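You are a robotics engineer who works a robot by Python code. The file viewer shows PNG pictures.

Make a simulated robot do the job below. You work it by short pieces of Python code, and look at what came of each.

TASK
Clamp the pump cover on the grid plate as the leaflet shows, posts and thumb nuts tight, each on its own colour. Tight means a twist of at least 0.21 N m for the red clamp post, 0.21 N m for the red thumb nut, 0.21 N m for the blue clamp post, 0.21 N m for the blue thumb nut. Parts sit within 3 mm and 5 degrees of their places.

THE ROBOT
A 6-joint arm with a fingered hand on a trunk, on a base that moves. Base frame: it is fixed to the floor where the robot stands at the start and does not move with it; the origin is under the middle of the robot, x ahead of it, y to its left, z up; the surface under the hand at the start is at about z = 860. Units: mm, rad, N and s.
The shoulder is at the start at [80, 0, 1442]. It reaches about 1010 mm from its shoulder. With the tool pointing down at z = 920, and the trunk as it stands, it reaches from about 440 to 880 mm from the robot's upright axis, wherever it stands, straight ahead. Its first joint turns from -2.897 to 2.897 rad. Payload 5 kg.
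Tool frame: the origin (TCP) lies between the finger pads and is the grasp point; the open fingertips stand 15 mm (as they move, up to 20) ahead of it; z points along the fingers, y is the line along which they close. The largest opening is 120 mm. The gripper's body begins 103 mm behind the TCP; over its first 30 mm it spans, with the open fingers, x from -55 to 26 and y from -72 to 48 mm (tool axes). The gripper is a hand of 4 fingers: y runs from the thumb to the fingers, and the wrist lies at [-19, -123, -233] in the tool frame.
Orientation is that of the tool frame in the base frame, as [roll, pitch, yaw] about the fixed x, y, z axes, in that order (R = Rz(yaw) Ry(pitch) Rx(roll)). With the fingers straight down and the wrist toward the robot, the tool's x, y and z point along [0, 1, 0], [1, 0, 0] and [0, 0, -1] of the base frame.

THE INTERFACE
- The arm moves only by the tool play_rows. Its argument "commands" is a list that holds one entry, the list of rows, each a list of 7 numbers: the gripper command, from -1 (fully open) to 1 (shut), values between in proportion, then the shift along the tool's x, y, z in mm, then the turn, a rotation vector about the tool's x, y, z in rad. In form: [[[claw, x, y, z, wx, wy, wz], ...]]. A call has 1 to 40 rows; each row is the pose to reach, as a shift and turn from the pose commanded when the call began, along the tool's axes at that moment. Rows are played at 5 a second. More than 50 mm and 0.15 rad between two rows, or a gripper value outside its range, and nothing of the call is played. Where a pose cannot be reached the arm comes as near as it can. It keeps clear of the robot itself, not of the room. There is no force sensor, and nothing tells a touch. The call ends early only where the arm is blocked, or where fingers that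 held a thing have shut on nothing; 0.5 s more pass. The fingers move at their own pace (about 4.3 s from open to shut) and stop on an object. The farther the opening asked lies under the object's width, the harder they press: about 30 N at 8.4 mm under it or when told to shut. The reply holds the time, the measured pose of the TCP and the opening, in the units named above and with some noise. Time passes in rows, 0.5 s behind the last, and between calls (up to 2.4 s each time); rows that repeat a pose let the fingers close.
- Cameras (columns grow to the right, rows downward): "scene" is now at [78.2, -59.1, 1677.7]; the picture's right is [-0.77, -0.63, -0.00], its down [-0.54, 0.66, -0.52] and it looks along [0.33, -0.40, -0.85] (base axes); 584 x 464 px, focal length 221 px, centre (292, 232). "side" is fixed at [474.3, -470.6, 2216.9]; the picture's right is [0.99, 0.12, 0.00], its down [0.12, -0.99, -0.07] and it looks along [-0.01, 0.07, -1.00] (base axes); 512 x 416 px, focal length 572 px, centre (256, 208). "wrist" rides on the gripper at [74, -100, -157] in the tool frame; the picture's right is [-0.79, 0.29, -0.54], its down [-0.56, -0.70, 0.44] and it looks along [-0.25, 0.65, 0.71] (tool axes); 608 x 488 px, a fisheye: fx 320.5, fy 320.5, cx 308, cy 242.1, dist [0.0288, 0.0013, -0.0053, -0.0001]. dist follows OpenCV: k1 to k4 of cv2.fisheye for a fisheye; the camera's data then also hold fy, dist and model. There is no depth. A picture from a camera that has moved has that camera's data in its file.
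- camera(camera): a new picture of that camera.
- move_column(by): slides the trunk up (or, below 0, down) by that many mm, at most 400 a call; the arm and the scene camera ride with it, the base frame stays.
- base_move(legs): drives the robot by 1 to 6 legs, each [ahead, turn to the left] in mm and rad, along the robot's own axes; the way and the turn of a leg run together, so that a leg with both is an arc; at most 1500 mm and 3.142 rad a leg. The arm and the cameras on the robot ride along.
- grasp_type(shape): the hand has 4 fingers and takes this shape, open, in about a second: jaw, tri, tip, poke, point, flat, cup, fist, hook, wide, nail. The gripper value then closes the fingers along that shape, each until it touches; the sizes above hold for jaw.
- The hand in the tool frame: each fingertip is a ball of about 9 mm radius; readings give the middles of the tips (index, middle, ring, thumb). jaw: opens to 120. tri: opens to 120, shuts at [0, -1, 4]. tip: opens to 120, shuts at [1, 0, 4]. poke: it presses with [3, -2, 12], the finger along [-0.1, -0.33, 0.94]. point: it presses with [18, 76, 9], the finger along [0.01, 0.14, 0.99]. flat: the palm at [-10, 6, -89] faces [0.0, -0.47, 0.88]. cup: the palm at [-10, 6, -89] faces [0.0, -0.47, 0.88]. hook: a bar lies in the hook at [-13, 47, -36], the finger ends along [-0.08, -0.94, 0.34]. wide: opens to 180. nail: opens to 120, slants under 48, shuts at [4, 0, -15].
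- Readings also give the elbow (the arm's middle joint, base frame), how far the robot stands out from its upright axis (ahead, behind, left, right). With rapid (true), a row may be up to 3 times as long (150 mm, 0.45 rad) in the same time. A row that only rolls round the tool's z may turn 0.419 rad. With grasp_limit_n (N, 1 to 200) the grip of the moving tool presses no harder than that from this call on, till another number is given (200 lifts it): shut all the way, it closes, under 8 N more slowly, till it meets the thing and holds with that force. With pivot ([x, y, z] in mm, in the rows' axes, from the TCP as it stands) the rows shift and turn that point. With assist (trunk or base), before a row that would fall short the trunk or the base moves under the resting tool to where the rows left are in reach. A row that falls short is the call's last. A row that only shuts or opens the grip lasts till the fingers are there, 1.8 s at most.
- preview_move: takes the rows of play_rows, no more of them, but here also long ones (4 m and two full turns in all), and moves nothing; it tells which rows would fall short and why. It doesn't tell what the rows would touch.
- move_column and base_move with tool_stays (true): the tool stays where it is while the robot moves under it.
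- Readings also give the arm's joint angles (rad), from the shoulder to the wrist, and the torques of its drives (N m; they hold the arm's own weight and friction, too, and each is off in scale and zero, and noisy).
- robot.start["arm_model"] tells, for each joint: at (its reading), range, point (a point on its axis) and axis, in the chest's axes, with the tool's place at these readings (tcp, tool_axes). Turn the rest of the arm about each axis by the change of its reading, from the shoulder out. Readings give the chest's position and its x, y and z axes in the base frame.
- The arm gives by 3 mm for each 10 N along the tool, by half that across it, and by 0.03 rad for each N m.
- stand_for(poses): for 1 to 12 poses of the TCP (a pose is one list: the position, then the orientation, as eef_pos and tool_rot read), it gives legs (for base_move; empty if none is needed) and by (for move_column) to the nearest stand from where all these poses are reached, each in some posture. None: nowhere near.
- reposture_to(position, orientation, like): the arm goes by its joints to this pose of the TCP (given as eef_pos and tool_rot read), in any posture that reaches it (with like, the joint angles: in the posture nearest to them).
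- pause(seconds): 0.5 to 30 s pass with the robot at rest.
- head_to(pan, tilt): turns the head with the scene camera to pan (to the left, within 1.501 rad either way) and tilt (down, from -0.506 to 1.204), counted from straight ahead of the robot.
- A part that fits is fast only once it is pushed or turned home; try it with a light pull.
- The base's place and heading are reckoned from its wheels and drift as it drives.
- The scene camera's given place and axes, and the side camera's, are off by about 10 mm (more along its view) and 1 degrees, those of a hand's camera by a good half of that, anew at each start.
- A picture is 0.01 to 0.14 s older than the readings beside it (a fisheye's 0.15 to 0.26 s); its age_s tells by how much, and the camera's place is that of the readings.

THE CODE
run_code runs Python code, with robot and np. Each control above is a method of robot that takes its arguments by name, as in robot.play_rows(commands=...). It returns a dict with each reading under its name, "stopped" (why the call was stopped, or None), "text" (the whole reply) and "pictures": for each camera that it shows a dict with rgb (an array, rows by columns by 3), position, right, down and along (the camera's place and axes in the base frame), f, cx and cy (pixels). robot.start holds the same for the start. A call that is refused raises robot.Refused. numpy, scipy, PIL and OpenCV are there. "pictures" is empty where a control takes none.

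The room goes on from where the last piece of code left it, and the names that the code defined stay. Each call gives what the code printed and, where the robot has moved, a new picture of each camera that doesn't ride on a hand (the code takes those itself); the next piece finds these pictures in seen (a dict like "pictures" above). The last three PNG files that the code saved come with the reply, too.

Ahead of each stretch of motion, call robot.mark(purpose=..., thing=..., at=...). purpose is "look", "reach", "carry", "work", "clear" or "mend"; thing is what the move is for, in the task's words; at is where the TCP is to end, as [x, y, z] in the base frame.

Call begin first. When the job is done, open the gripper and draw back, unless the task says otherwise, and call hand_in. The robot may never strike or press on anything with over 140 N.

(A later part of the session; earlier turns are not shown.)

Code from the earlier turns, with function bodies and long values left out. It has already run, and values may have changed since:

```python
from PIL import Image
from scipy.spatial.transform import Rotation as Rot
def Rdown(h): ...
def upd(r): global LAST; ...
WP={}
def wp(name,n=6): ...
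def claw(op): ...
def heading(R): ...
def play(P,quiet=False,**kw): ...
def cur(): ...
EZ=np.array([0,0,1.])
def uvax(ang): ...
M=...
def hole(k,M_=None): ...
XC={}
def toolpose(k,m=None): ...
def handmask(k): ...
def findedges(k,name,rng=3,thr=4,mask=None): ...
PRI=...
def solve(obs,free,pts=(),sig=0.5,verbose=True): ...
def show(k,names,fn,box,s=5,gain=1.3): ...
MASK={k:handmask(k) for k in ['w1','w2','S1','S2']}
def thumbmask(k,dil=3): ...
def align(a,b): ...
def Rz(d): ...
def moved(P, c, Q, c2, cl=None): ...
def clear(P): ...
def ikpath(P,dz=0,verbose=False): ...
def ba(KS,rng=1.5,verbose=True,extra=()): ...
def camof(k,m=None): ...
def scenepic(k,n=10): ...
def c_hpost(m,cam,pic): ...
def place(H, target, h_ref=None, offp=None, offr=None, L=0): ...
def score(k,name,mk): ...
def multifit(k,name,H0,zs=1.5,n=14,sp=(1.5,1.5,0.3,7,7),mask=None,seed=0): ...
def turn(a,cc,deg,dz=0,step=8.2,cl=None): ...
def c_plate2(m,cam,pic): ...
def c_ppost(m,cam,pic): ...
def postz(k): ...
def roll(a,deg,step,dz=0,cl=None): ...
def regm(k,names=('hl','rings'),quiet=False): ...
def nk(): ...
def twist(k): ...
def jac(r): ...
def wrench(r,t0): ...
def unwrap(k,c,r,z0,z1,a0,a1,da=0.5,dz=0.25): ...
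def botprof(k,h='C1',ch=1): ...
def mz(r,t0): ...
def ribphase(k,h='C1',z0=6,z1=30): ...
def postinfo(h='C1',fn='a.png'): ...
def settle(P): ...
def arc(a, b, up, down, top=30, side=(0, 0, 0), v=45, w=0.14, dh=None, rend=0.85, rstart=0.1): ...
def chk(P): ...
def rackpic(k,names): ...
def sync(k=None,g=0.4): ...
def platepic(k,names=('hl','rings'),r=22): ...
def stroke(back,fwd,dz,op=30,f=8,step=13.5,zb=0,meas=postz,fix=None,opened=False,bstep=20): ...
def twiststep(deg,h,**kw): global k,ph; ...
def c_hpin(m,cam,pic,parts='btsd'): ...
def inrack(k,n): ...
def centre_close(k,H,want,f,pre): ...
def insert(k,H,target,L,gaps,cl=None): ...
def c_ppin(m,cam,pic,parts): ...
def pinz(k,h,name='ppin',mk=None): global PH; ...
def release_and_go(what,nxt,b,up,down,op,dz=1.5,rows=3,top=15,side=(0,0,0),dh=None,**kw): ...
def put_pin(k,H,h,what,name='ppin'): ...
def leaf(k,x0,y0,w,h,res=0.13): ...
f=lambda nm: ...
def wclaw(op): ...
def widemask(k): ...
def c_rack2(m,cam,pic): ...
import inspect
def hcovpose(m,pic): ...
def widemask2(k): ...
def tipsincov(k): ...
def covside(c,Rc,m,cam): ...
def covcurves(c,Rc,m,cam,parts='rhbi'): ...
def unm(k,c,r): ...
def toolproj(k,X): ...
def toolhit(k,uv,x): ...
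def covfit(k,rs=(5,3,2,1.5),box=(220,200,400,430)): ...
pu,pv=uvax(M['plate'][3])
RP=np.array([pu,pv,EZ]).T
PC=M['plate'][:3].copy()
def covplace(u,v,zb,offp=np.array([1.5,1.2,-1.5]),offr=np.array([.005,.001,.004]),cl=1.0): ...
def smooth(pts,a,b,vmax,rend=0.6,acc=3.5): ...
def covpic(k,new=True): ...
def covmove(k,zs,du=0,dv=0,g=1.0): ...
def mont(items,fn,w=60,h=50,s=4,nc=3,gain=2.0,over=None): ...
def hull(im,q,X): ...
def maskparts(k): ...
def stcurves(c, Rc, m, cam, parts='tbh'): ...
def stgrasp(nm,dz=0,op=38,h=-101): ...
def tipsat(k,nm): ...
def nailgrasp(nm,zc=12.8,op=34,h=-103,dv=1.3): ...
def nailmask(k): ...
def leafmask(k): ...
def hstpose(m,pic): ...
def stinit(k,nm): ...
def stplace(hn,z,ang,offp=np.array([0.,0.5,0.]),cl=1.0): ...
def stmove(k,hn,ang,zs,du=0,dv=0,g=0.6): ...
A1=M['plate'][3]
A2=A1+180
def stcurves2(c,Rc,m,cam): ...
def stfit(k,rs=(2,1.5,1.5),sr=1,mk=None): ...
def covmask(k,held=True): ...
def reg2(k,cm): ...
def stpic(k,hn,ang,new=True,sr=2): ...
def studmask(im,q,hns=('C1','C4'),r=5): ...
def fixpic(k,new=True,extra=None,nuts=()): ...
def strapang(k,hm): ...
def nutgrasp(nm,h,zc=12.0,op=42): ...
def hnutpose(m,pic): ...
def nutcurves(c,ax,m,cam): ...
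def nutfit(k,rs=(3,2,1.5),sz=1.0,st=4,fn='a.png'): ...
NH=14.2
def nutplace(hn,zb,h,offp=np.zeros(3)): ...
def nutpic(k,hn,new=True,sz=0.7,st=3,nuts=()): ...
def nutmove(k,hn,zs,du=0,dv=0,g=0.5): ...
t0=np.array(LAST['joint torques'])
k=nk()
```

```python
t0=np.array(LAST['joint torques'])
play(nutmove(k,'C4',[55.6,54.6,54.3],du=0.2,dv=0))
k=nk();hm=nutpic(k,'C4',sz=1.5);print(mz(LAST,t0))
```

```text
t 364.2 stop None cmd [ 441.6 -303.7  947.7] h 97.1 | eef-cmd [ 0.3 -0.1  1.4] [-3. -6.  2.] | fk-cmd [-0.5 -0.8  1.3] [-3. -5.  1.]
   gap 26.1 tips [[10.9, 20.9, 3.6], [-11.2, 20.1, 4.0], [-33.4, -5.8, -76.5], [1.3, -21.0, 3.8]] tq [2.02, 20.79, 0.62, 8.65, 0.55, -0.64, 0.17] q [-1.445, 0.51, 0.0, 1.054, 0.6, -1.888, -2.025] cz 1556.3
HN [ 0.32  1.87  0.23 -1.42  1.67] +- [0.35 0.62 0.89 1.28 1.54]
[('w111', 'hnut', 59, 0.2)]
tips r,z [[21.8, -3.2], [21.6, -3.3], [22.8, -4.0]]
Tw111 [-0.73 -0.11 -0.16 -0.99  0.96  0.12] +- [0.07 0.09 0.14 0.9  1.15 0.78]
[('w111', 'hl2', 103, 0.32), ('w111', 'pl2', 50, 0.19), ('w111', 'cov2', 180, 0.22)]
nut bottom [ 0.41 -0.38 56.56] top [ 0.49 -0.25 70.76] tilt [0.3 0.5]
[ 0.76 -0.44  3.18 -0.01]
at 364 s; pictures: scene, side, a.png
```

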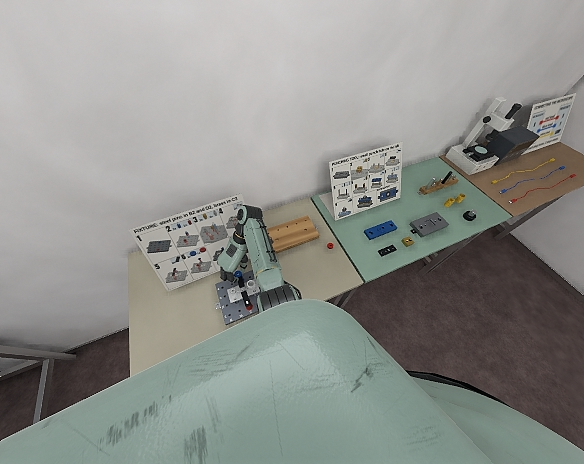

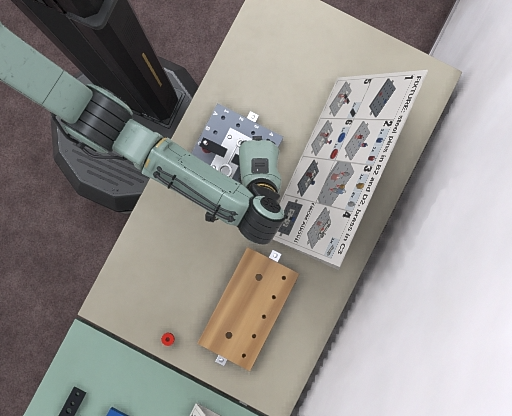

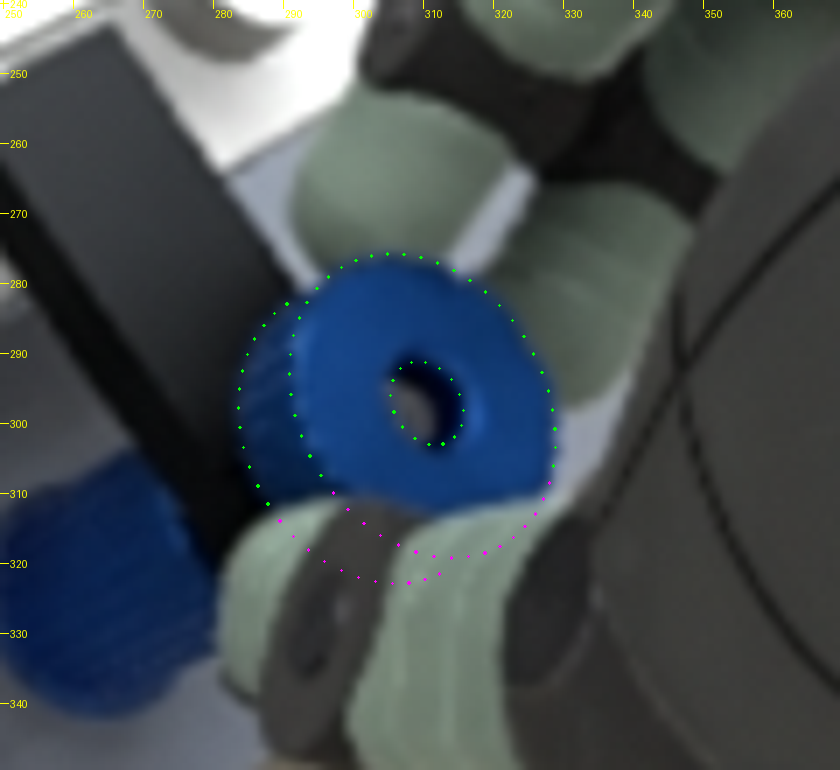

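```python
a=cur();cc=a[0]+a[1]@M['HN'][:3];print((cc-hole('C4'))@RP)
P=turn(a,cc,-212,dz=-0.4);P.append(P[-1]);print(len(P),clear(P),min(ikpath(P)),ikpath(P)[-1])
assert clear(P)>10 and min(ikpath(P))>0.015
robot.mark(purpose='work',thing='blue thumb nut',at=(hole('C4')+[0,0,68]).round(1).tolist())
play(P,grasp_limit_n=7)
HNP=M['HN'].copy();k=nk();hm=nutpic(k,'C4',sz=1.5);strapang(k,hm)
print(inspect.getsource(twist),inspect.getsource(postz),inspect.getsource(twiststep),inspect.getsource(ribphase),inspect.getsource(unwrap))
```

```text
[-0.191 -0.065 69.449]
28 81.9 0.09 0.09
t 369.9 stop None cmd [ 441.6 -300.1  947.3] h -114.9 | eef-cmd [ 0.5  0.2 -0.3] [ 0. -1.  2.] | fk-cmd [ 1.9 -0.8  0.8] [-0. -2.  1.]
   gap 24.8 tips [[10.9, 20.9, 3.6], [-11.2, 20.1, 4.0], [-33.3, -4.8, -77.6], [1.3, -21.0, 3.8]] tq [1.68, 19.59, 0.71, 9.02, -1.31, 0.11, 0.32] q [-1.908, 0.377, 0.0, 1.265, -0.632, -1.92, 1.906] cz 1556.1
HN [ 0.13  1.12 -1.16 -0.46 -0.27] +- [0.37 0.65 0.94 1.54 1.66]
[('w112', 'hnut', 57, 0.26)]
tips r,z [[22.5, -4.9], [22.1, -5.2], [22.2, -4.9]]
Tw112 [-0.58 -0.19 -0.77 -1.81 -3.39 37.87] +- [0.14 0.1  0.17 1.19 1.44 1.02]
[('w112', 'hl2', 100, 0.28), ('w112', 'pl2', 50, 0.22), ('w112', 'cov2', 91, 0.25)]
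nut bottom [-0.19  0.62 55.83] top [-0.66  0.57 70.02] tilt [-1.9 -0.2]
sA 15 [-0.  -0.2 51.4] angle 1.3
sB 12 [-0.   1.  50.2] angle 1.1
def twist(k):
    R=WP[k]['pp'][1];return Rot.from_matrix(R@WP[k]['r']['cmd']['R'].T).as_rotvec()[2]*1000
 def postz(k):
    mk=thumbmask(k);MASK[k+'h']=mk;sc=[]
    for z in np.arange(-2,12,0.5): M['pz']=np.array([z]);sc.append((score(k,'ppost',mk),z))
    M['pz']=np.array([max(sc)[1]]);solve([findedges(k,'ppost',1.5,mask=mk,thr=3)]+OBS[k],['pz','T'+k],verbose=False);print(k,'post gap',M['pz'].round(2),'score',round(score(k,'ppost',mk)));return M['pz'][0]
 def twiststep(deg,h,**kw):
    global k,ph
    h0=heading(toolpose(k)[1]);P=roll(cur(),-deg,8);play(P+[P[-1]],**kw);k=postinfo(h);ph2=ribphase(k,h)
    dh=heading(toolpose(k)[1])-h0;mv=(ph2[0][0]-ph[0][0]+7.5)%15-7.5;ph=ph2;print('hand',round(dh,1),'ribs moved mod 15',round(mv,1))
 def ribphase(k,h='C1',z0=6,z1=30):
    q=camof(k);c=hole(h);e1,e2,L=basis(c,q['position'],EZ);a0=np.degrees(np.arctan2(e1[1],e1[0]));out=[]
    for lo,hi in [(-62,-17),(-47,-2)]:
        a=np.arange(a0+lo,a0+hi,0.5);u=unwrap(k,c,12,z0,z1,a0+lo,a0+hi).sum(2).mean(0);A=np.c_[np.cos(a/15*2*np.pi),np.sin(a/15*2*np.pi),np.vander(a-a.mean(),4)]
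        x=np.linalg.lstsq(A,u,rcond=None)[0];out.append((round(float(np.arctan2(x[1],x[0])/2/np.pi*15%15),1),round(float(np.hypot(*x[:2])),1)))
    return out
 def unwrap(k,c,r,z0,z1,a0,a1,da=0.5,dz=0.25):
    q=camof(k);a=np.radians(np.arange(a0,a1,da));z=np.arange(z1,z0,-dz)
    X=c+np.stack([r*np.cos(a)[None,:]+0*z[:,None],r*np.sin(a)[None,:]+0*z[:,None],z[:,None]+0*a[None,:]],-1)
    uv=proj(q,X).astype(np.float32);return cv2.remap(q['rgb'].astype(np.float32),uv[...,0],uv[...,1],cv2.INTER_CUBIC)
at 370 s; pictures: scene, side, a.png
```

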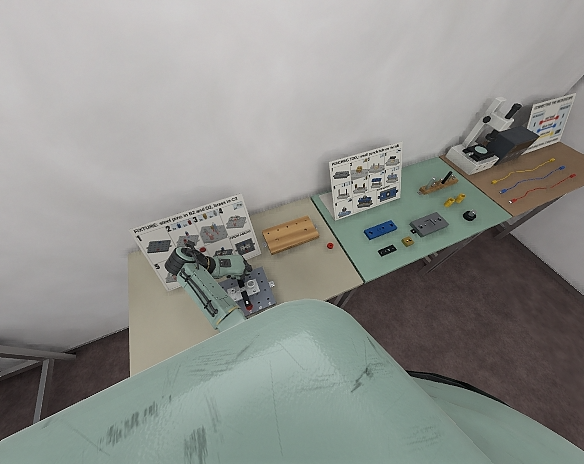

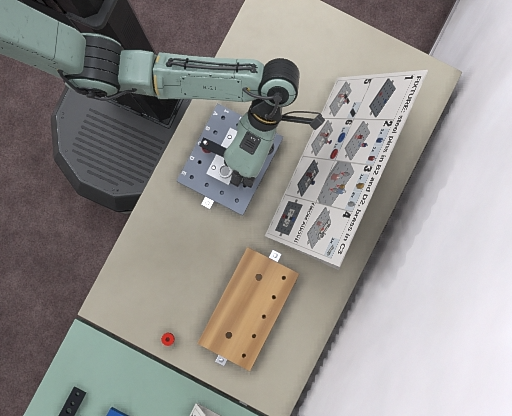

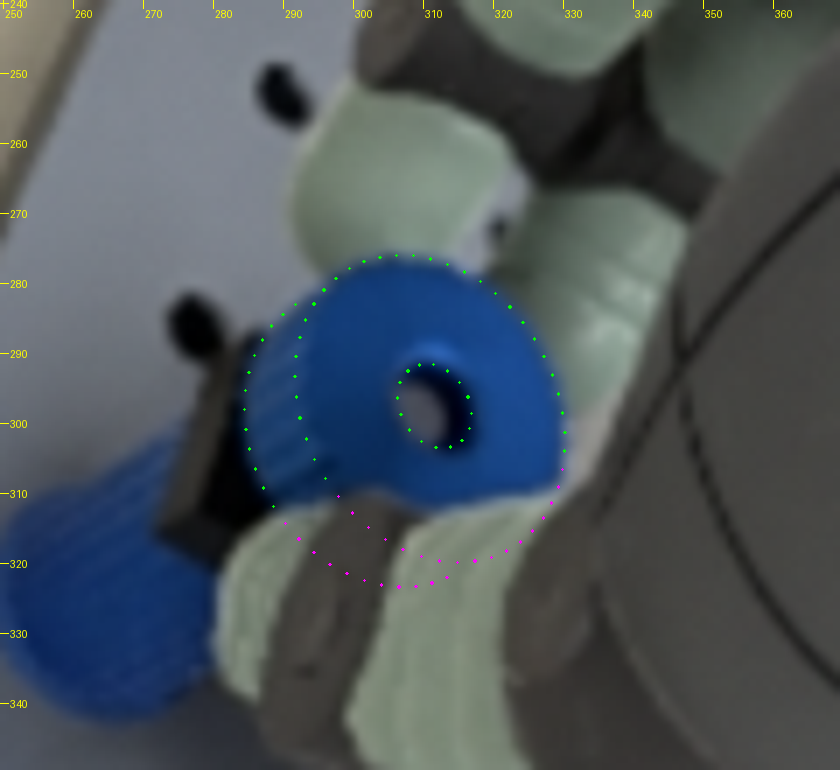

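```python
NHN='C4';M['nz']=np.array([70.])
XC['pnut']=lambda m,cam,pic:nutcurves(hole(NHN)+[0,0,m['nz'][0]],EZ,m,cam)
def nutz(k,quiet=False):
    mk=thumbmask(k);sc=[]
    for z in np.arange(62,73,0.5): M['nz']=np.array([z]);sc.append((score(k,'pnut',mk),z))
    M['nz']=np.array([max(sc)[1]])
    for i in range(2): solve([findedges(k,'pnut',1.5,mask=mk,thr=2.5)],['nz'],verbose=False)
    t,Ra=toolpose(k);T=(t+WP[k]['tips'][[0,1,3]]@Ra.T-hole(NHN))
    print(k,'nut top',M['nz'].round(2),'score',round(score(k,'pnut',mk)),'TCP',((t-hole(NHN))).round(1),'tips z',T[:,2].round(1),'axis in tool',(Ra.T@(hole(NHN)+[0,0,66]-t))[:2].round(1))
    m0=MASK[k];MASK[k]=mk;show(k,['pnut'],'a.png',(250,240,370,350),s=6,gain=1.6);MASK[k]=m0
    return M['nz'][0]
for kk in('w109','w110','w111','w112'): nutz(kk)
```

```text
w109 nut top [66.53] score 14 TCP [ 0.3 -1.3 77. ] tips z [74.1 74.  72.5] axis in tool [0.2 1. ]
w110 nut top [70.22] score 44 TCP [ 0.3 -2.  72.1] tips z [69.  68.3 67.8] axis in tool [0.1 1.9]
w111 nut top [70.15] score 43 TCP [ 0.1 -2.2 70.9] tips z [67.8 67.6 66.6] axis in tool [-0.1  2.1]
w112 nut top [69.24] score 35 TCP [ 1.1  1.5 68.8] tips z [65.9 65.4 64.4] axis in tool [-0.4  1.7]
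at 370 s; pictures: a.png
```

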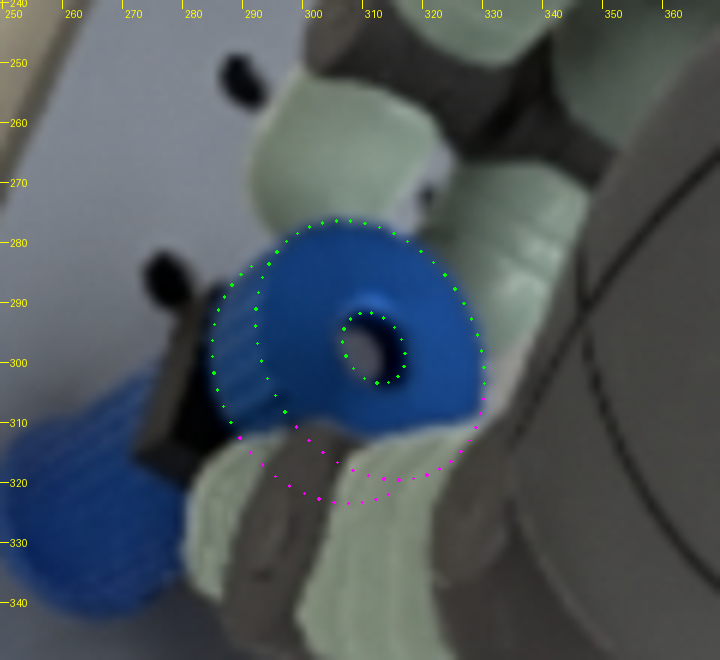

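```python
def rollend(P):
    a,b=P[-2],P[-1];rv=Rot.from_matrix(b[1].T@a[1]).as_rotvec();s=0.004/np.linalg.norm(rv)
    return P[:-1]+[(b[0],b[1]@Rot.from_rotvec(rv*s).as_matrix(),b[2]),b]
def nstroke(hi,lo,dz=0,zb=0,op=38,f=8,step=14,bstep=20,fix=None,nuts=()):
    global k,hm
    p,R,cl=cur();a=(p,R,claw(op));P=[a];h=heading(R)
    if fix is not None: h+=5;a=(np.array(fix,float),Rdown(h),a[2]);P.append(a)
    P+=roll(a,hi-h,bstep,dz=zb);b=(P[-1][0],P[-1][1],1.0);P+=[b];Q=rollend(roll(b,lo-hi,step,dz=dz))
    assert min(ikpath(P+Q))>0.015,ikpath(P+Q)
    assert clear(P+Q)>15
    if len(P+Q)>40: play(P,quiet=True,grasp_limit_n=f);play(Q)
    else: play(P+Q,grasp_limit_n=f)
    return nmeas(nuts)
def nmeas(nuts=()):
    global k,hm
    k=nk();wp(k);hm=fixpic(k,False,None,(NHN,)+tuple(nuts));z=nutz(k);strapang(k,hm);print('   yaw lag mrad %.1f'%twist(k),'J7',LAST['joint torques'][6]);return z
nstroke(112,-120,fix=hole('C4')+[-0.1,0.5,69.8])
```

```text
t 379.8 stop None cmd [ 441.  -301.6  947.9] h -120.0 | eef-cmd [ 0.6 -0.4 -2. ] [ 1. -7. -1.] | fk-cmd [ 1.4 -0.3 -2.6] [ 1. -7. -2.]
   gap 23.6 tips [[11.9, 18.7, 4.4], [-10.7, 19.1, 4.1], [-33.3, -4.8, -77.6], [-0.2, -22.6, 3.3]] tq [1.49, 22.44, 0.65, 10.2, -1.35, -0.47, 0.3] q [-1.887, 0.389, 0.0, 1.255, -0.585, -1.943, 1.983] cz 1554.7
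Tw113 [-0.25 -0.08 -0.26 -6.28 -1.57  8.68] +- [0.14 0.11 0.17 1.3  1.49 1.02]
[('w113', 'hl2', 111, 0.38), ('w113', 'pl2', 53, 0.19), ('w113', 'cov2', 77, 0.26)]
w113 nut top [68.53] score 39 TCP [ 0.7 -0.3 67.5] tips z [63.2 63.3 64.2] axis in tool [-0.8  0.1]
sA 9 [ 0.4 -0.1 51.5] angle -2.4
sB 12 [-0.   1.  50.1] angle 0.1
   yaw lag mrad -2.4 J7 0.3
at 380 s; pictures: scene, side, a.png
```

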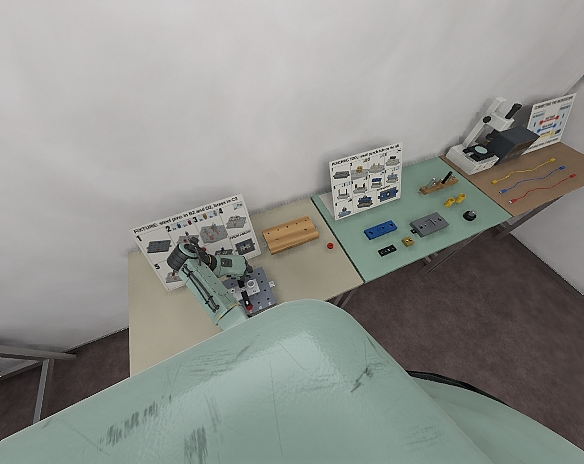

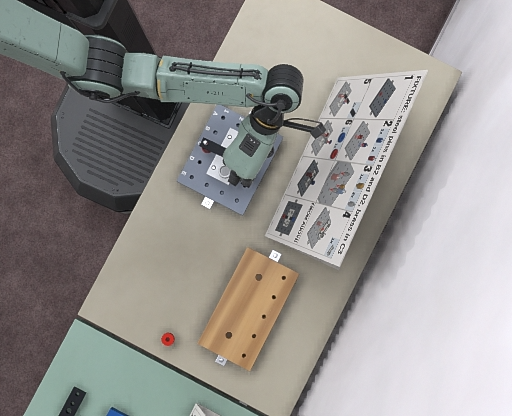

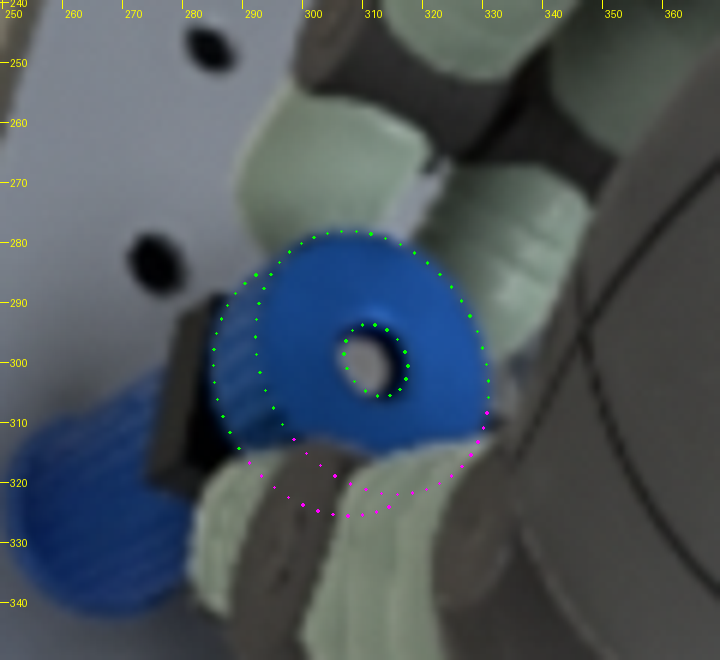

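```python
def nstroke(hi,lo,dz=0,zb=0,op=38,f=8,step=14,bstep=20,fix=None,nuts=(),mid=False):
    global k,hm
    p,R,cl=cur();a=(p,R,claw(op));P=[a];h=heading(R)
    if fix is not None: h+=5;a=(np.array(fix,float),Rdown(h),a[2]);P.append(a)
    P+=roll(a,hi-h,bstep,dz=zb);b=(P[-1][0],P[-1][1],1.0);P+=[b];Q=rollend(roll(b,lo-hi,step,dz=dz))
    assert min(ikpath(P+Q))>0.015,ikpath(P+Q)
    assert clear(P+Q)>15
    if len(P+Q)>40 or mid: play(P,quiet=True,grasp_limit_n=f);nmeas(nuts);play(Q)
    else: play(P+Q,grasp_limit_n=f)
    return nmeas(nuts)
nstroke(112,-120,fix=cur()[0]+[-0.3,0.1,1.6],mid=True)
```

```text
Tw114 [-0.81 -0.24 -0.1   0.3   2.01 -0.38] +- [0.07 0.11 0.17 0.96 1.17 0.85]
[('w114', 'hl2', 107, 0.35), ('w114', 'pl2', 49, 0.16), ('w114', 'cov2', 140, 0.25)]
w114 nut top [68.71] score 44 TCP [ 1.   0.9 70.4] tips z [64.  65.9 65.1] axis in tool [ 1.2 -0.5]
sA 73 [-0.5 -0.6 50.1] angle 1.3
sB 38 [-1.   0.3 50.8] angle 0.9
   yaw lag mrad -0.3 J7 0.17
t 390.3 stop None cmd [ 440.7 -301.5  949.5] h -120.0 | eef-cmd [-0.1  0.8 -2. ] [ 1. -5. -2.] | fk-cmd [ 1.4  0.6 -2.2] [ 1. -9. -4.]
   gap 20.8 tips [[11.2, 17.4, 4.0], [-11.7, 16.8, 6.0], [-33.1, -4.9, -77.5], [0.5, -22.8, 3.5]] tq [1.24, 22.0, 0.83, 9.74, -1.05, 0.27, 0.34] q [-1.887, 0.386, 0.0, 1.262, -0.585, -1.946, 1.983] cz 1555.7
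Tw115 [-0.79 -1.45 -0.65 -5.73 -0.02 24.41] +- [0.13 0.1  0.17 1.24 1.39 0.99]
[('w115', 'hl2', 112, 0.31), ('w115', 'pl2', 53, 0.17), ('w115', 'cov2', 83, 0.21)]
w115 nut top [67.81] score 41 TCP [-0.4 -0.4 69. ] tips z [65.1 62.9 65.5] axis in tool [ 0.2 -0.6]
sA 11 [-0.3 -0.1 50.9] angle 6.3
sB 7 [-0.   0.9 50.2] angle 1.2
   yaw lag mrad -2.8 J7 0.34
at 390 s; pictures: scene, side, a.png
```

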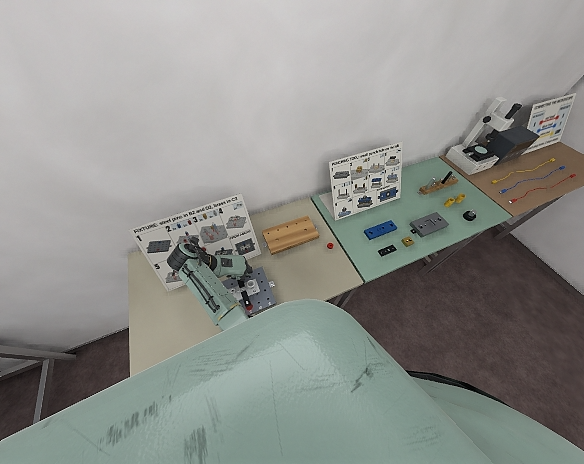

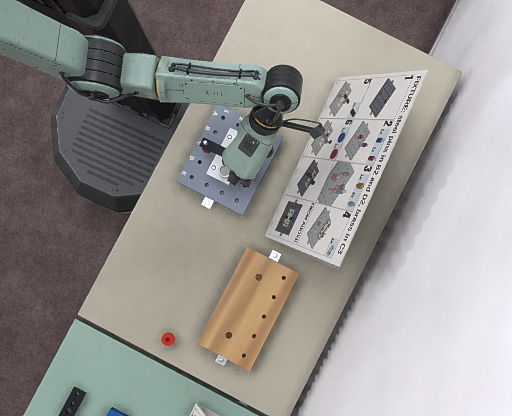

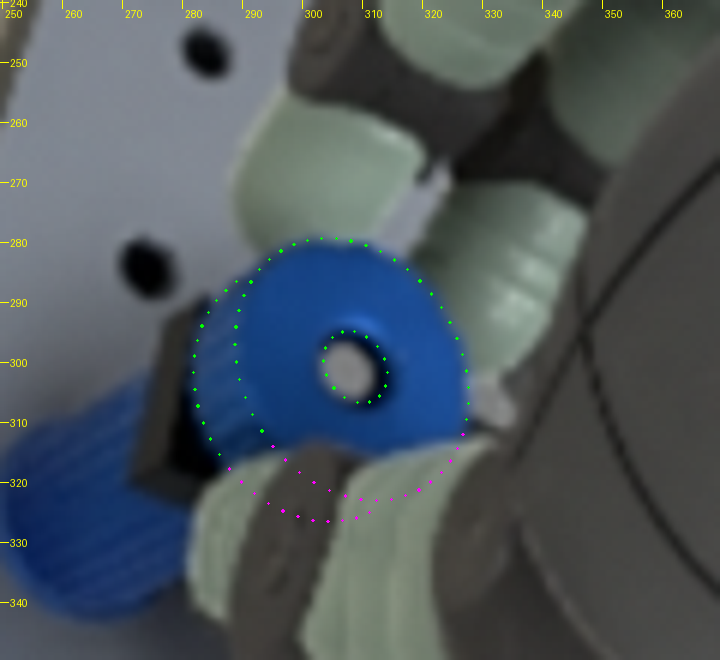

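```python
def strapang(k,hm):
    for nm in('sA','sB'):
        old=M[nm].copy()
        for rng in (3,1.5): o=findedges(k,nm,rng,mask=hm,thr=3);solve([o],[nm],verbose=False) if len(o['idx'])>5 else None
        print(nm,len(o['idx']),((M[nm][:3]-hole('C1' if nm=='sA' else 'C4'))@RP).round(1),'angle',round(M[nm][3]-(A1 if nm=='sA' else A2),1),end='; ')
        if len(o['idx'])<25: M[nm]=old
M['sA'][3]=A1+1.3
nstroke(112,-120,dz=0.3,zb=-0.3)
z=nstroke(112,-120,dz=0.6,zb=-0.7)
```

```text
t 400.3 stop None cmd [ 440.7 -301.5  949.5] h -120.0 | eef-cmd [ 0.2  0.9 -1.5] [ -2. -11.  -0.] | fk-cmd [ 0.6 -0.4 -2.3] [ -3. -10.   0.]
   gap 20.2 tips [[11.2, 17.4, 4.0], [-11.7, 18.0, 4.5], [-33.1, -4.9, -77.5], [0.5, -22.8, 3.5]] tq [0.8, 22.98, 0.35, 9.67, -1.06, 0.04, 0.32] q [-1.89, 0.382, 0.0, 1.269, -0.59, -1.946, 1.981] cz 1555.2
Tw116 [-0.77 -0.77 -0.17 -1.99  2.07 48.26] +- [0.14 0.1  0.17 1.22 1.44 1.  ]
[('w116', 'hl2', 105, 0.39), ('w116', 'pl2', 54, 0.19), ('w116', 'cov2', 89, 0.21)]
w116 nut top [67.33] score 35 TCP [-0.5 -0.2 69.5] tips z [65.6 64.8 66. ] axis in tool [ 0.3 -0.4]
sA 14 [-0.1 -0.  51. ] angle 3.8; sB 8 [-0.   1.  50.2] angle 1.6;    yaw lag mrad 0.5 J7 0.32
t 410.3 stop None cmd [ 440.7 -301.5  949.4] h -120.0 | eef-cmd [ 0.3  0.8 -2.1] [  0. -11.  -2.] | fk-cmd [ 1.4 -0.7 -2.6] [ -1. -11.  -4.]
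   gap 20.8 tips [[11.2, 17.4, 4.0], [-11.0, 17.9, 3.8], [-34.4, -4.1, -78.0], [0.5, -22.8, 3.5]] tq [0.83, 22.24, 0.93, 10.14, -1.06, -0.14, 0.33] q [-1.887, 0.386, 0.0, 1.262, -0.586, -1.944, 1.984] cz 1555.2
Tw117 [-0.47 -0.87 -0.41 -3.5   0.3  22.75] +- [0.13 0.1  0.17 1.23 1.39 1.  ]
[('w117', 'hl2', 116, 0.39), ('w117', 'pl2', 53, 0.16), ('w117', 'cov2', 80, 0.18)]
w117 nut top [65.91] score 32 TCP [-0.1 -0.6 68.6] tips z [64.7 64.7 65.2] axis in tool [-0.3 -0.6]
sA 11 [-0.  -0.1 51.2] angle 2.2; sB 10 [-0.   0.9 50.2] angle -0.0;    yaw lag mrad -2.8 J7 0.33
at 410 s; pictures: scene, side, a.png
```

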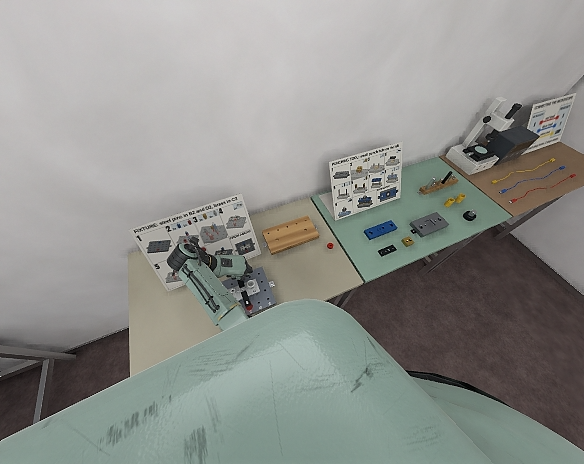

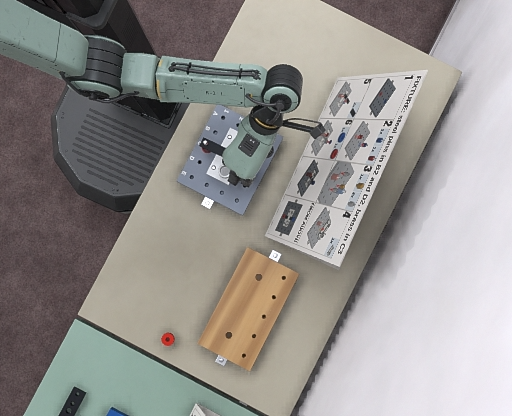

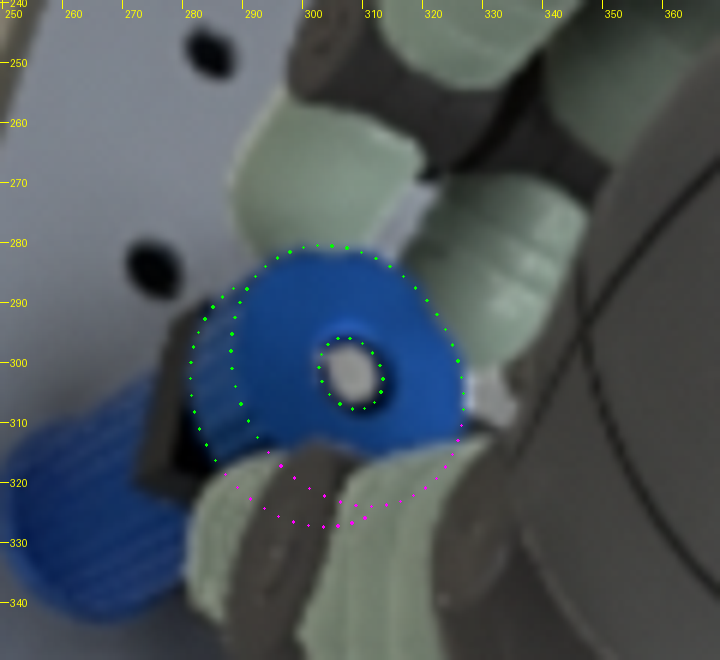

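```python
z=nstroke(112,-120,dz=0.6,zb=-1.2,mid=True)
```

```text
Tw118 [-1.13  0.19  0.25 -1.16 -1.08  0.51] +- [0.07 0.1  0.16 0.95 1.17 0.82]
[('w118', 'hl2', 107, 0.34), ('w118', 'pl2', 49, 0.13), ('w118', 'cov2', 142, 0.25)]
w118 nut top [66.13] score 35 TCP [-0.2  0.2 68.2] tips z [63.5 64.3 64.7] axis in tool [-0.1 -0.2]
sA 73 [-0.5 -0.6 50.1] angle 1.4; sB 39 [-1.   0.3 50.9] angle 0.9;    yaw lag mrad -1.3 J7 0.26
t 421.4 stop None cmd [ 440.7 -301.5  948.8] h -120.0 | eef-cmd [ 1.9  0.  -2.8] [ 1. -1.  5.] | fk-cmd [ 0.7 -0.3 -4.2] [ 2. -0.  3.]
   gap 21.8 tips [[10.8, 17.7, 4.7], [-12.3, 19.2, 3.7], [-33.0, -4.7, -77.1], [0.1, -21.5, 3.3]] tq [1.57, 25.15, 0.74, 11.31, -1.93, -0.74, 0.35] q [-1.888, 0.389, 0.0, 1.255, -0.586, -1.946, 1.976] cz 1554.1
Tw119 [-0.2  -0.33 -0.05 -2.92 -0.56  1.38] +- [0.14 0.11 0.17 1.25 1.44 1.06]
[('w119', 'hl2', 117, 0.4), ('w119', 'pl2', 53, 0.16), ('w119', 'cov2', 75, 0.18)]
w119 nut top [64.7] score 36 TCP [ 0.6 -0.  67.7] tips z [63.1 64.  64.4] axis in tool [-0.5  0.2]
sA 8 [ 0.6 -0.1 51.7] angle -2.8; sB 11 [-0.   0.9 50.1] angle 1.1;    yaw lag mrad 2.9 J7 0.35
at 421 s; pictures: scene, side, a.png
```

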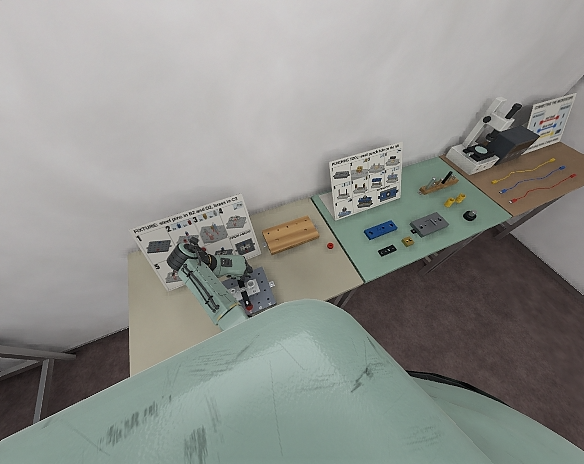

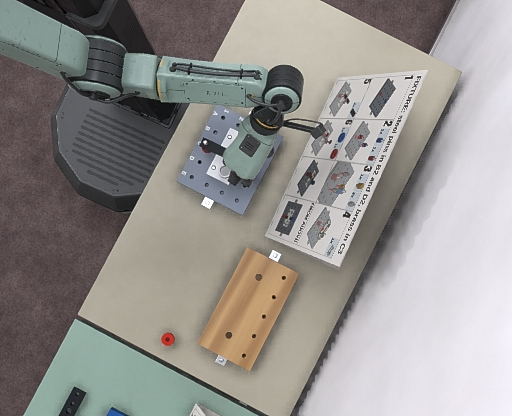

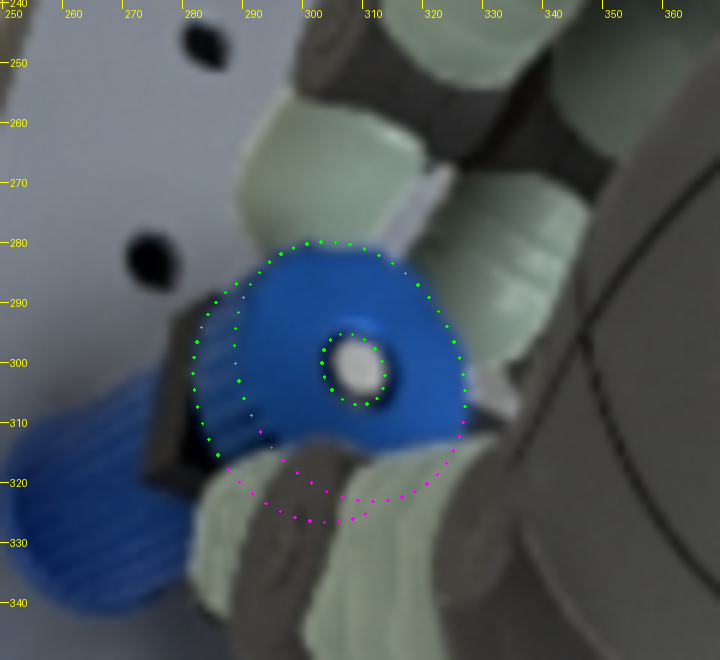

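```python
def nutribs(k,per=None,img=False):
    global HNP
    q=camof(k);t,Ra=q['T'];HNP=np.r_[Ra.T@(hole(NHN)+[0,0,M['nz'][0]]-t),(Ra.T@EZ)[:2]*100];M['HN']=HNP.copy();PRI['HN']=(HNP.copy(),np.array([2,2,.7,.2,.2]));mk=thumbmask(k)
    for rng in (2.5,1.5): solve([findedges(k,'hnut',rng,mask=mk,thr=2.5)],['HN'],verbose=False)
    c,ax=hnutpose(M,q);d=q['position']-c;a0=np.degrees(np.arctan2(d[1],d[0]))
    if img: return unwrap(k,c,14.8,-10,1,a0-90,a0+60)
    a=np.arange(a0-48,a0+12,0.5);u=unwrap(k,c,14.8,-7.5,-1.8,a0-48,a0+12).sum(2).mean(0)[:len(a)];a=a[:len(u)];out=[]
    for p_ in ([per] if per else [360/n for n in range(20,44)]):
        A=np.c_[np.cos(a/p_*2*np.pi),np.sin(a/p_*2*np.pi),np.vander(a-a.mean(),4)];x=np.linalg.lstsq(A,u,rcond=None)[0];out.append((round(float(np.hypot(*x[:2])),1),round(360/p_),round(float(np.arctan2(x[1],x[0])/2/np.pi*p_%p_),1)))
    return sorted(out,reverse=True)[:3]
ims=[]
for kk,z_ in(('w110',70.2),('w113',68.5),('w114',68.7),('w115',67.8),('w118',66.1),('w119',65)):
    M['nz']=np.array([z_]);print(kk,round(heading(toolpose(kk)[1]),1),nutribs(kk));ims.append(nutribs(kk,img=True)[:,:300])
Image.fromarray(np.clip(np.vstack(ims)*2.5,0,255).astype(np.uint8)).resize((900,44*6*3),Image.BICUBIC).save('a.png')
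```

```text
w110 97.1 [(14.7, 32, 7.0), (14.0, 31, 11.4), (13.9, 24, 13.8)]
w113 -119.6 [(12.2, 26, 8.2), (11.8, 27, 8.4), (11.1, 25, 7.9)]
w114 112.0 [(1.4, 20, 12.9), (1.3, 36, 3.9), (1.2, 37, 0.6)]
w115 -118.8 [(8.7, 27, 9.6), (8.6, 26, 9.4), (7.7, 28, 9.7)]
w118 112.0 [(8.3, 29, 8.3), (8.0, 28, 12.3), (7.8, 30, 4.6)]
w119 -119.8 [(12.9, 30, 2.1), (12.5, 29, 1.6), (12.2, 31, 2.7)]
at 421 s; pictures: a.png
```

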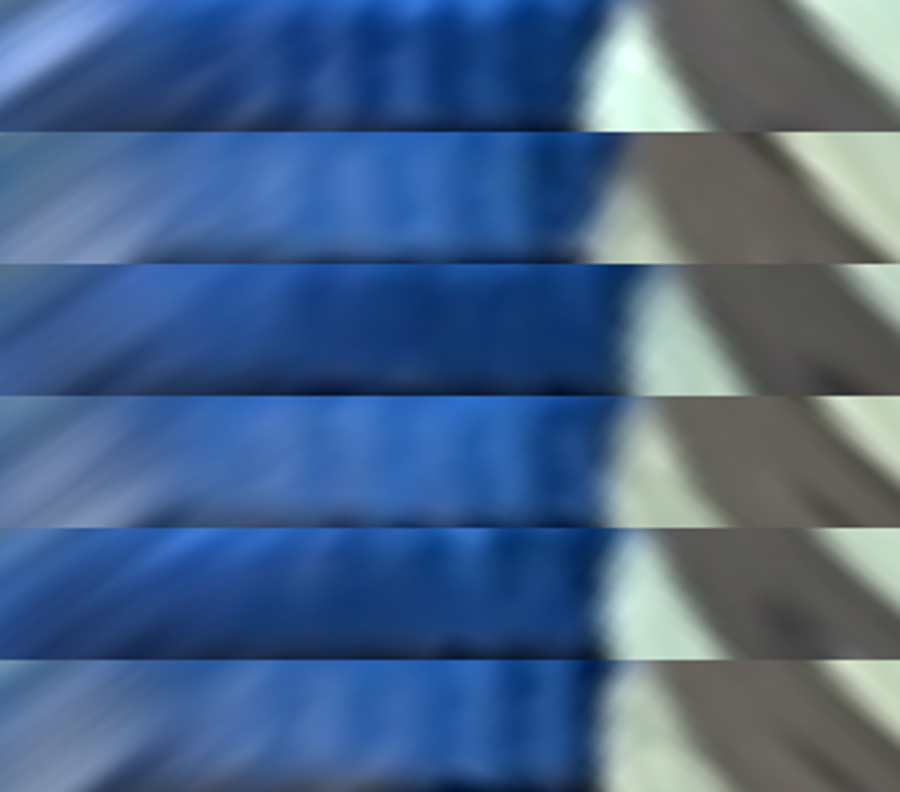

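```python
z=nstroke(112,22,dz=0,zb=-0.8,step=12)
MASK[k]=hm;show(k,['sA','sB'],'b.png',(140,200,400,460),s=4)
```

```text
t 429.3 stop None cmd [ 440.7 -301.5  948. ] h 22.0 | eef-cmd [ 0.6  0.6 -0.2] [ 4. -4. -4.] | fk-cmd [ 0.3  0.9 -1.2] [ 5. -4. -3.]
   gap 21.8 tips [[11.4, 17.9, 5.3], [-11.2, 18.8, 3.9], [-32.9, -5.4, -77.0], [-0.3, -22.9, 3.8]] tq [0.94, 16.62, 0.55, 11.4, 1.04, 1.43, 0.18] q [-1.447, 0.091, 0.0, 1.67, 0.471, -1.306, -0.82] cz 1554.7
Tw120 [-0.07  0.02  0.67  1.48  3.55 18.5 ] +- [0.06 0.06 0.11 0.9  0.96 0.54]
[('w120', 'hl2', 150, 0.25), ('w120', 'pl2', 61, 0.32), ('w120', 'cov2', 198, 0.25)]
w120 nut top [65.] score 42 TCP [-0.1  0.7 69.9] tips z [64.8 66.  66.1] axis in tool [-0.7 -0.2]
sA 79 [-0.   0.  49.9] angle 1.7; sB 43 [-0.   1.9 49.5] angle -2.0;    yaw lag mrad -3.2 J7 0.18
at 429 s; pictures: scene, side, a.png, b.png
```

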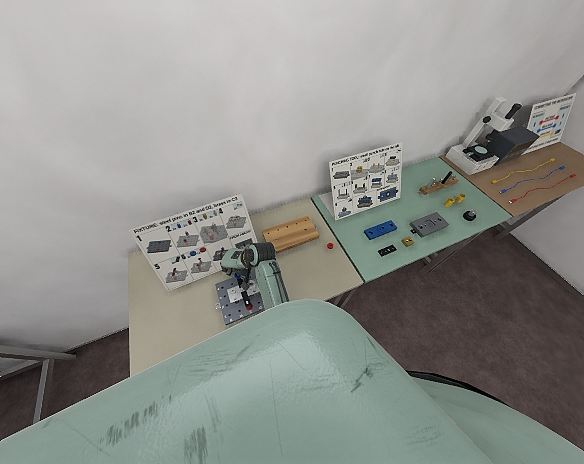

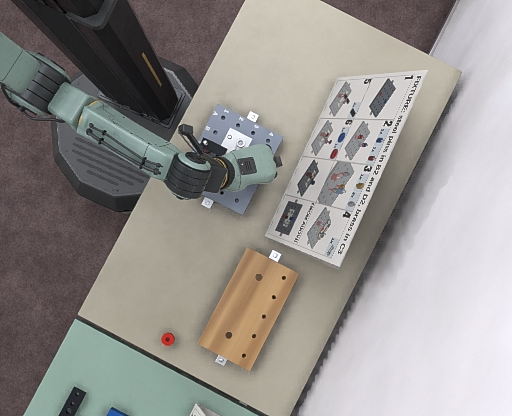

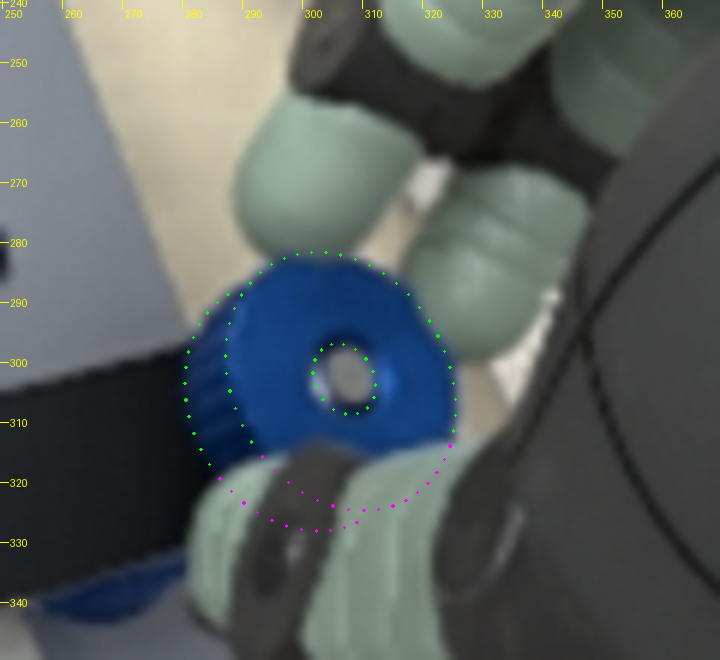

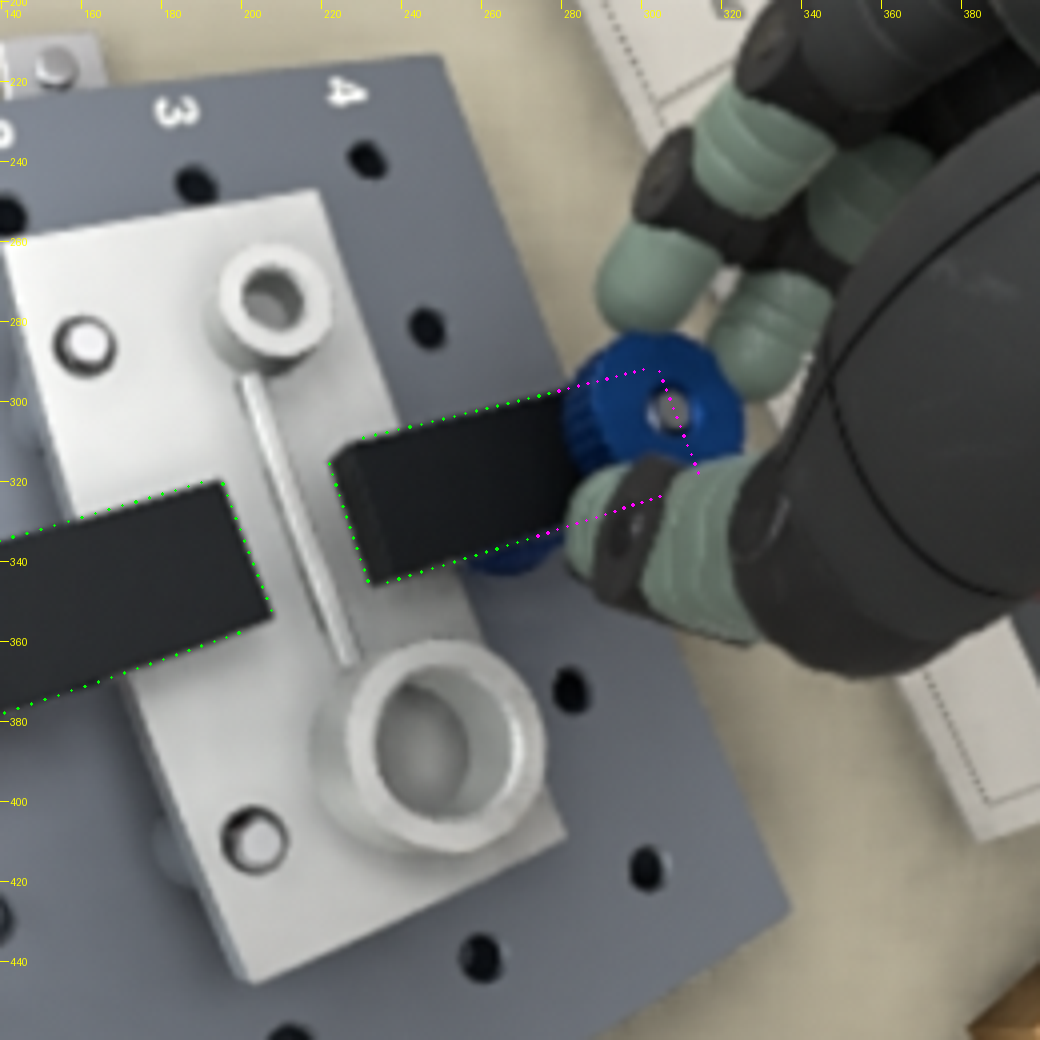

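```python
for nm in('sA','sB'): PRI[nm]=(np.r_[PRI[nm][0][:2],PC[2]+50.3,PRI[nm][0][3]],np.array([.6,.6,.3,10]))
def strapang(k,hm):
    for nm in('sA','sB'):
        old=M[nm].copy()
        for rng in (4,2,1.5): o=findedges(k,nm,rng,mask=hm,thr=3);solve([o],[nm],verbose=False) if len(o['idx'])>5 else None
        d=(M[nm][:3]-hole('C1' if nm=='sA' else 'C4'));toe=(d+51*uvax(M[nm][3])[1])@pu
        if len(o['idx'])<18: M[nm]=old;continue
        print(nm,len(o['idx']),(d@RP).round(1),'angle',round(M[nm][3]-(A1 if nm=='sA' else A2),1),'toe u',round(toe,1),end='; ')
for kk in('w104','w107','w114','w118','w120'):
    h_=handmask(kk);studmask(h_,camof(kk));studmask(h_,camof(kk),('C4',),16);print(kk,end=' ');strapang(kk,h_);print()
print(nutribs(k,12.0),nutribs(k));R0=nutribs(k,img=True)
play(rollend(roll(cur(),-25,9,dz=-0.8)));z=nmeas();print(nutribs(k,12.0),nutribs(k));R1=nutribs(k,img=True)
def ribimg(L,fn='c.png'): Image.fromarray(np.clip(np.vstack([x[:,:300] for x in L])*2.5,0,255).astype(np.uint8)).resize((900,44*len(L)*3),Image.BICUBIC).save(fn)
ribimg([R0,R1]);MASK[k]=hm;show(k,['sA','sB'],'b.png',(160,220,400,460),s=4)
```

```text
w104 sA 77 [-0.2 -0.2 50.3] angle 1.5 toe u -1.5; sB 47 [-0.8  1.4 50.4] angle 0.4 toe u -0.4; 
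w107 sA 73 [-0.4 -0.3 50.3] angle 1.3 toe u -1.6; sB 48 [-1.1  1.1 50.3] angle 0.6 toe u -0.5; 
w114 sA 73 [-0.4 -0.5 50.3] angle 1.3 toe u -1.6; sB 43 [-1.1  0.1 50.4] angle 0.7 toe u -0.5; 
w118 sA 73 [-0.2 -0.5 50.3] angle 1.5 toe u -1.5; sB 40 [-1.1  0.1 50.4] angle 0.5 toe u -0.6; 
w120 sA 79 [-0.  -0.  50.1] angle 1.7 toe u -1.5; sB 43 [ 0.1  1.5 50.3] angle -2.1 toe u -1.7; 
[(6.5, 30, 1.8)] [(12.5, 25, 6.1), (12.5, 24, 14.6), (11.3, 23, 8.0)]
t 431.1 stop None cmd [ 440.7 -301.5  947.2] h -3.0 | eef-cmd [-0.4  0.4  0. ] [ 1. -2.  4.] | fk-cmd [ 0.6  1.  -1. ] [ 2. -0.  4.]
   gap 21.5 tips [[11.4, 17.9, 5.3], [-11.2, 18.8, 3.9], [-32.9, -4.9, -77.4], [-0.3, -22.9, 3.8]] tq [1.1, 13.1, 0.77, 10.46, 0.48, 1.14, 0.22] q [-1.553, 0.01, 0.0, 1.765, 0.176, -1.152, -0.286] cz 1554.8
Tw121 [ 0.18  0.18  0.52  3.51  2.42 -0.61] +- [0.06 0.07 0.11 0.96 1.04 0.58]
[('w121', 'hl2', 128, 0.2), ('w121', 'pl2', 54, 0.23), ('w121', 'cov2', 192, 0.25)]
w121 nut top [64.84] score 35 TCP [ 0.5  1.2 69.5] tips z [64.2 65.5 65.8] axis in tool [-1.3 -0.5]
sA 79 [ 0.2 -0.  50.3] angle 1.9 toe u -1.4; sB 32 [ 1.1  1.4 50.5] angle -1.7 toe u -0.4;    yaw lag mrad 3.5 J7 0.22
[(9.8, 30, 8.2)] [(15.2, 20, 9.7), (13.0, 21, 16.1), (12.6, 26, 0.7)]
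at 431 s; pictures: scene, side, a.png, c.png, b.png
```

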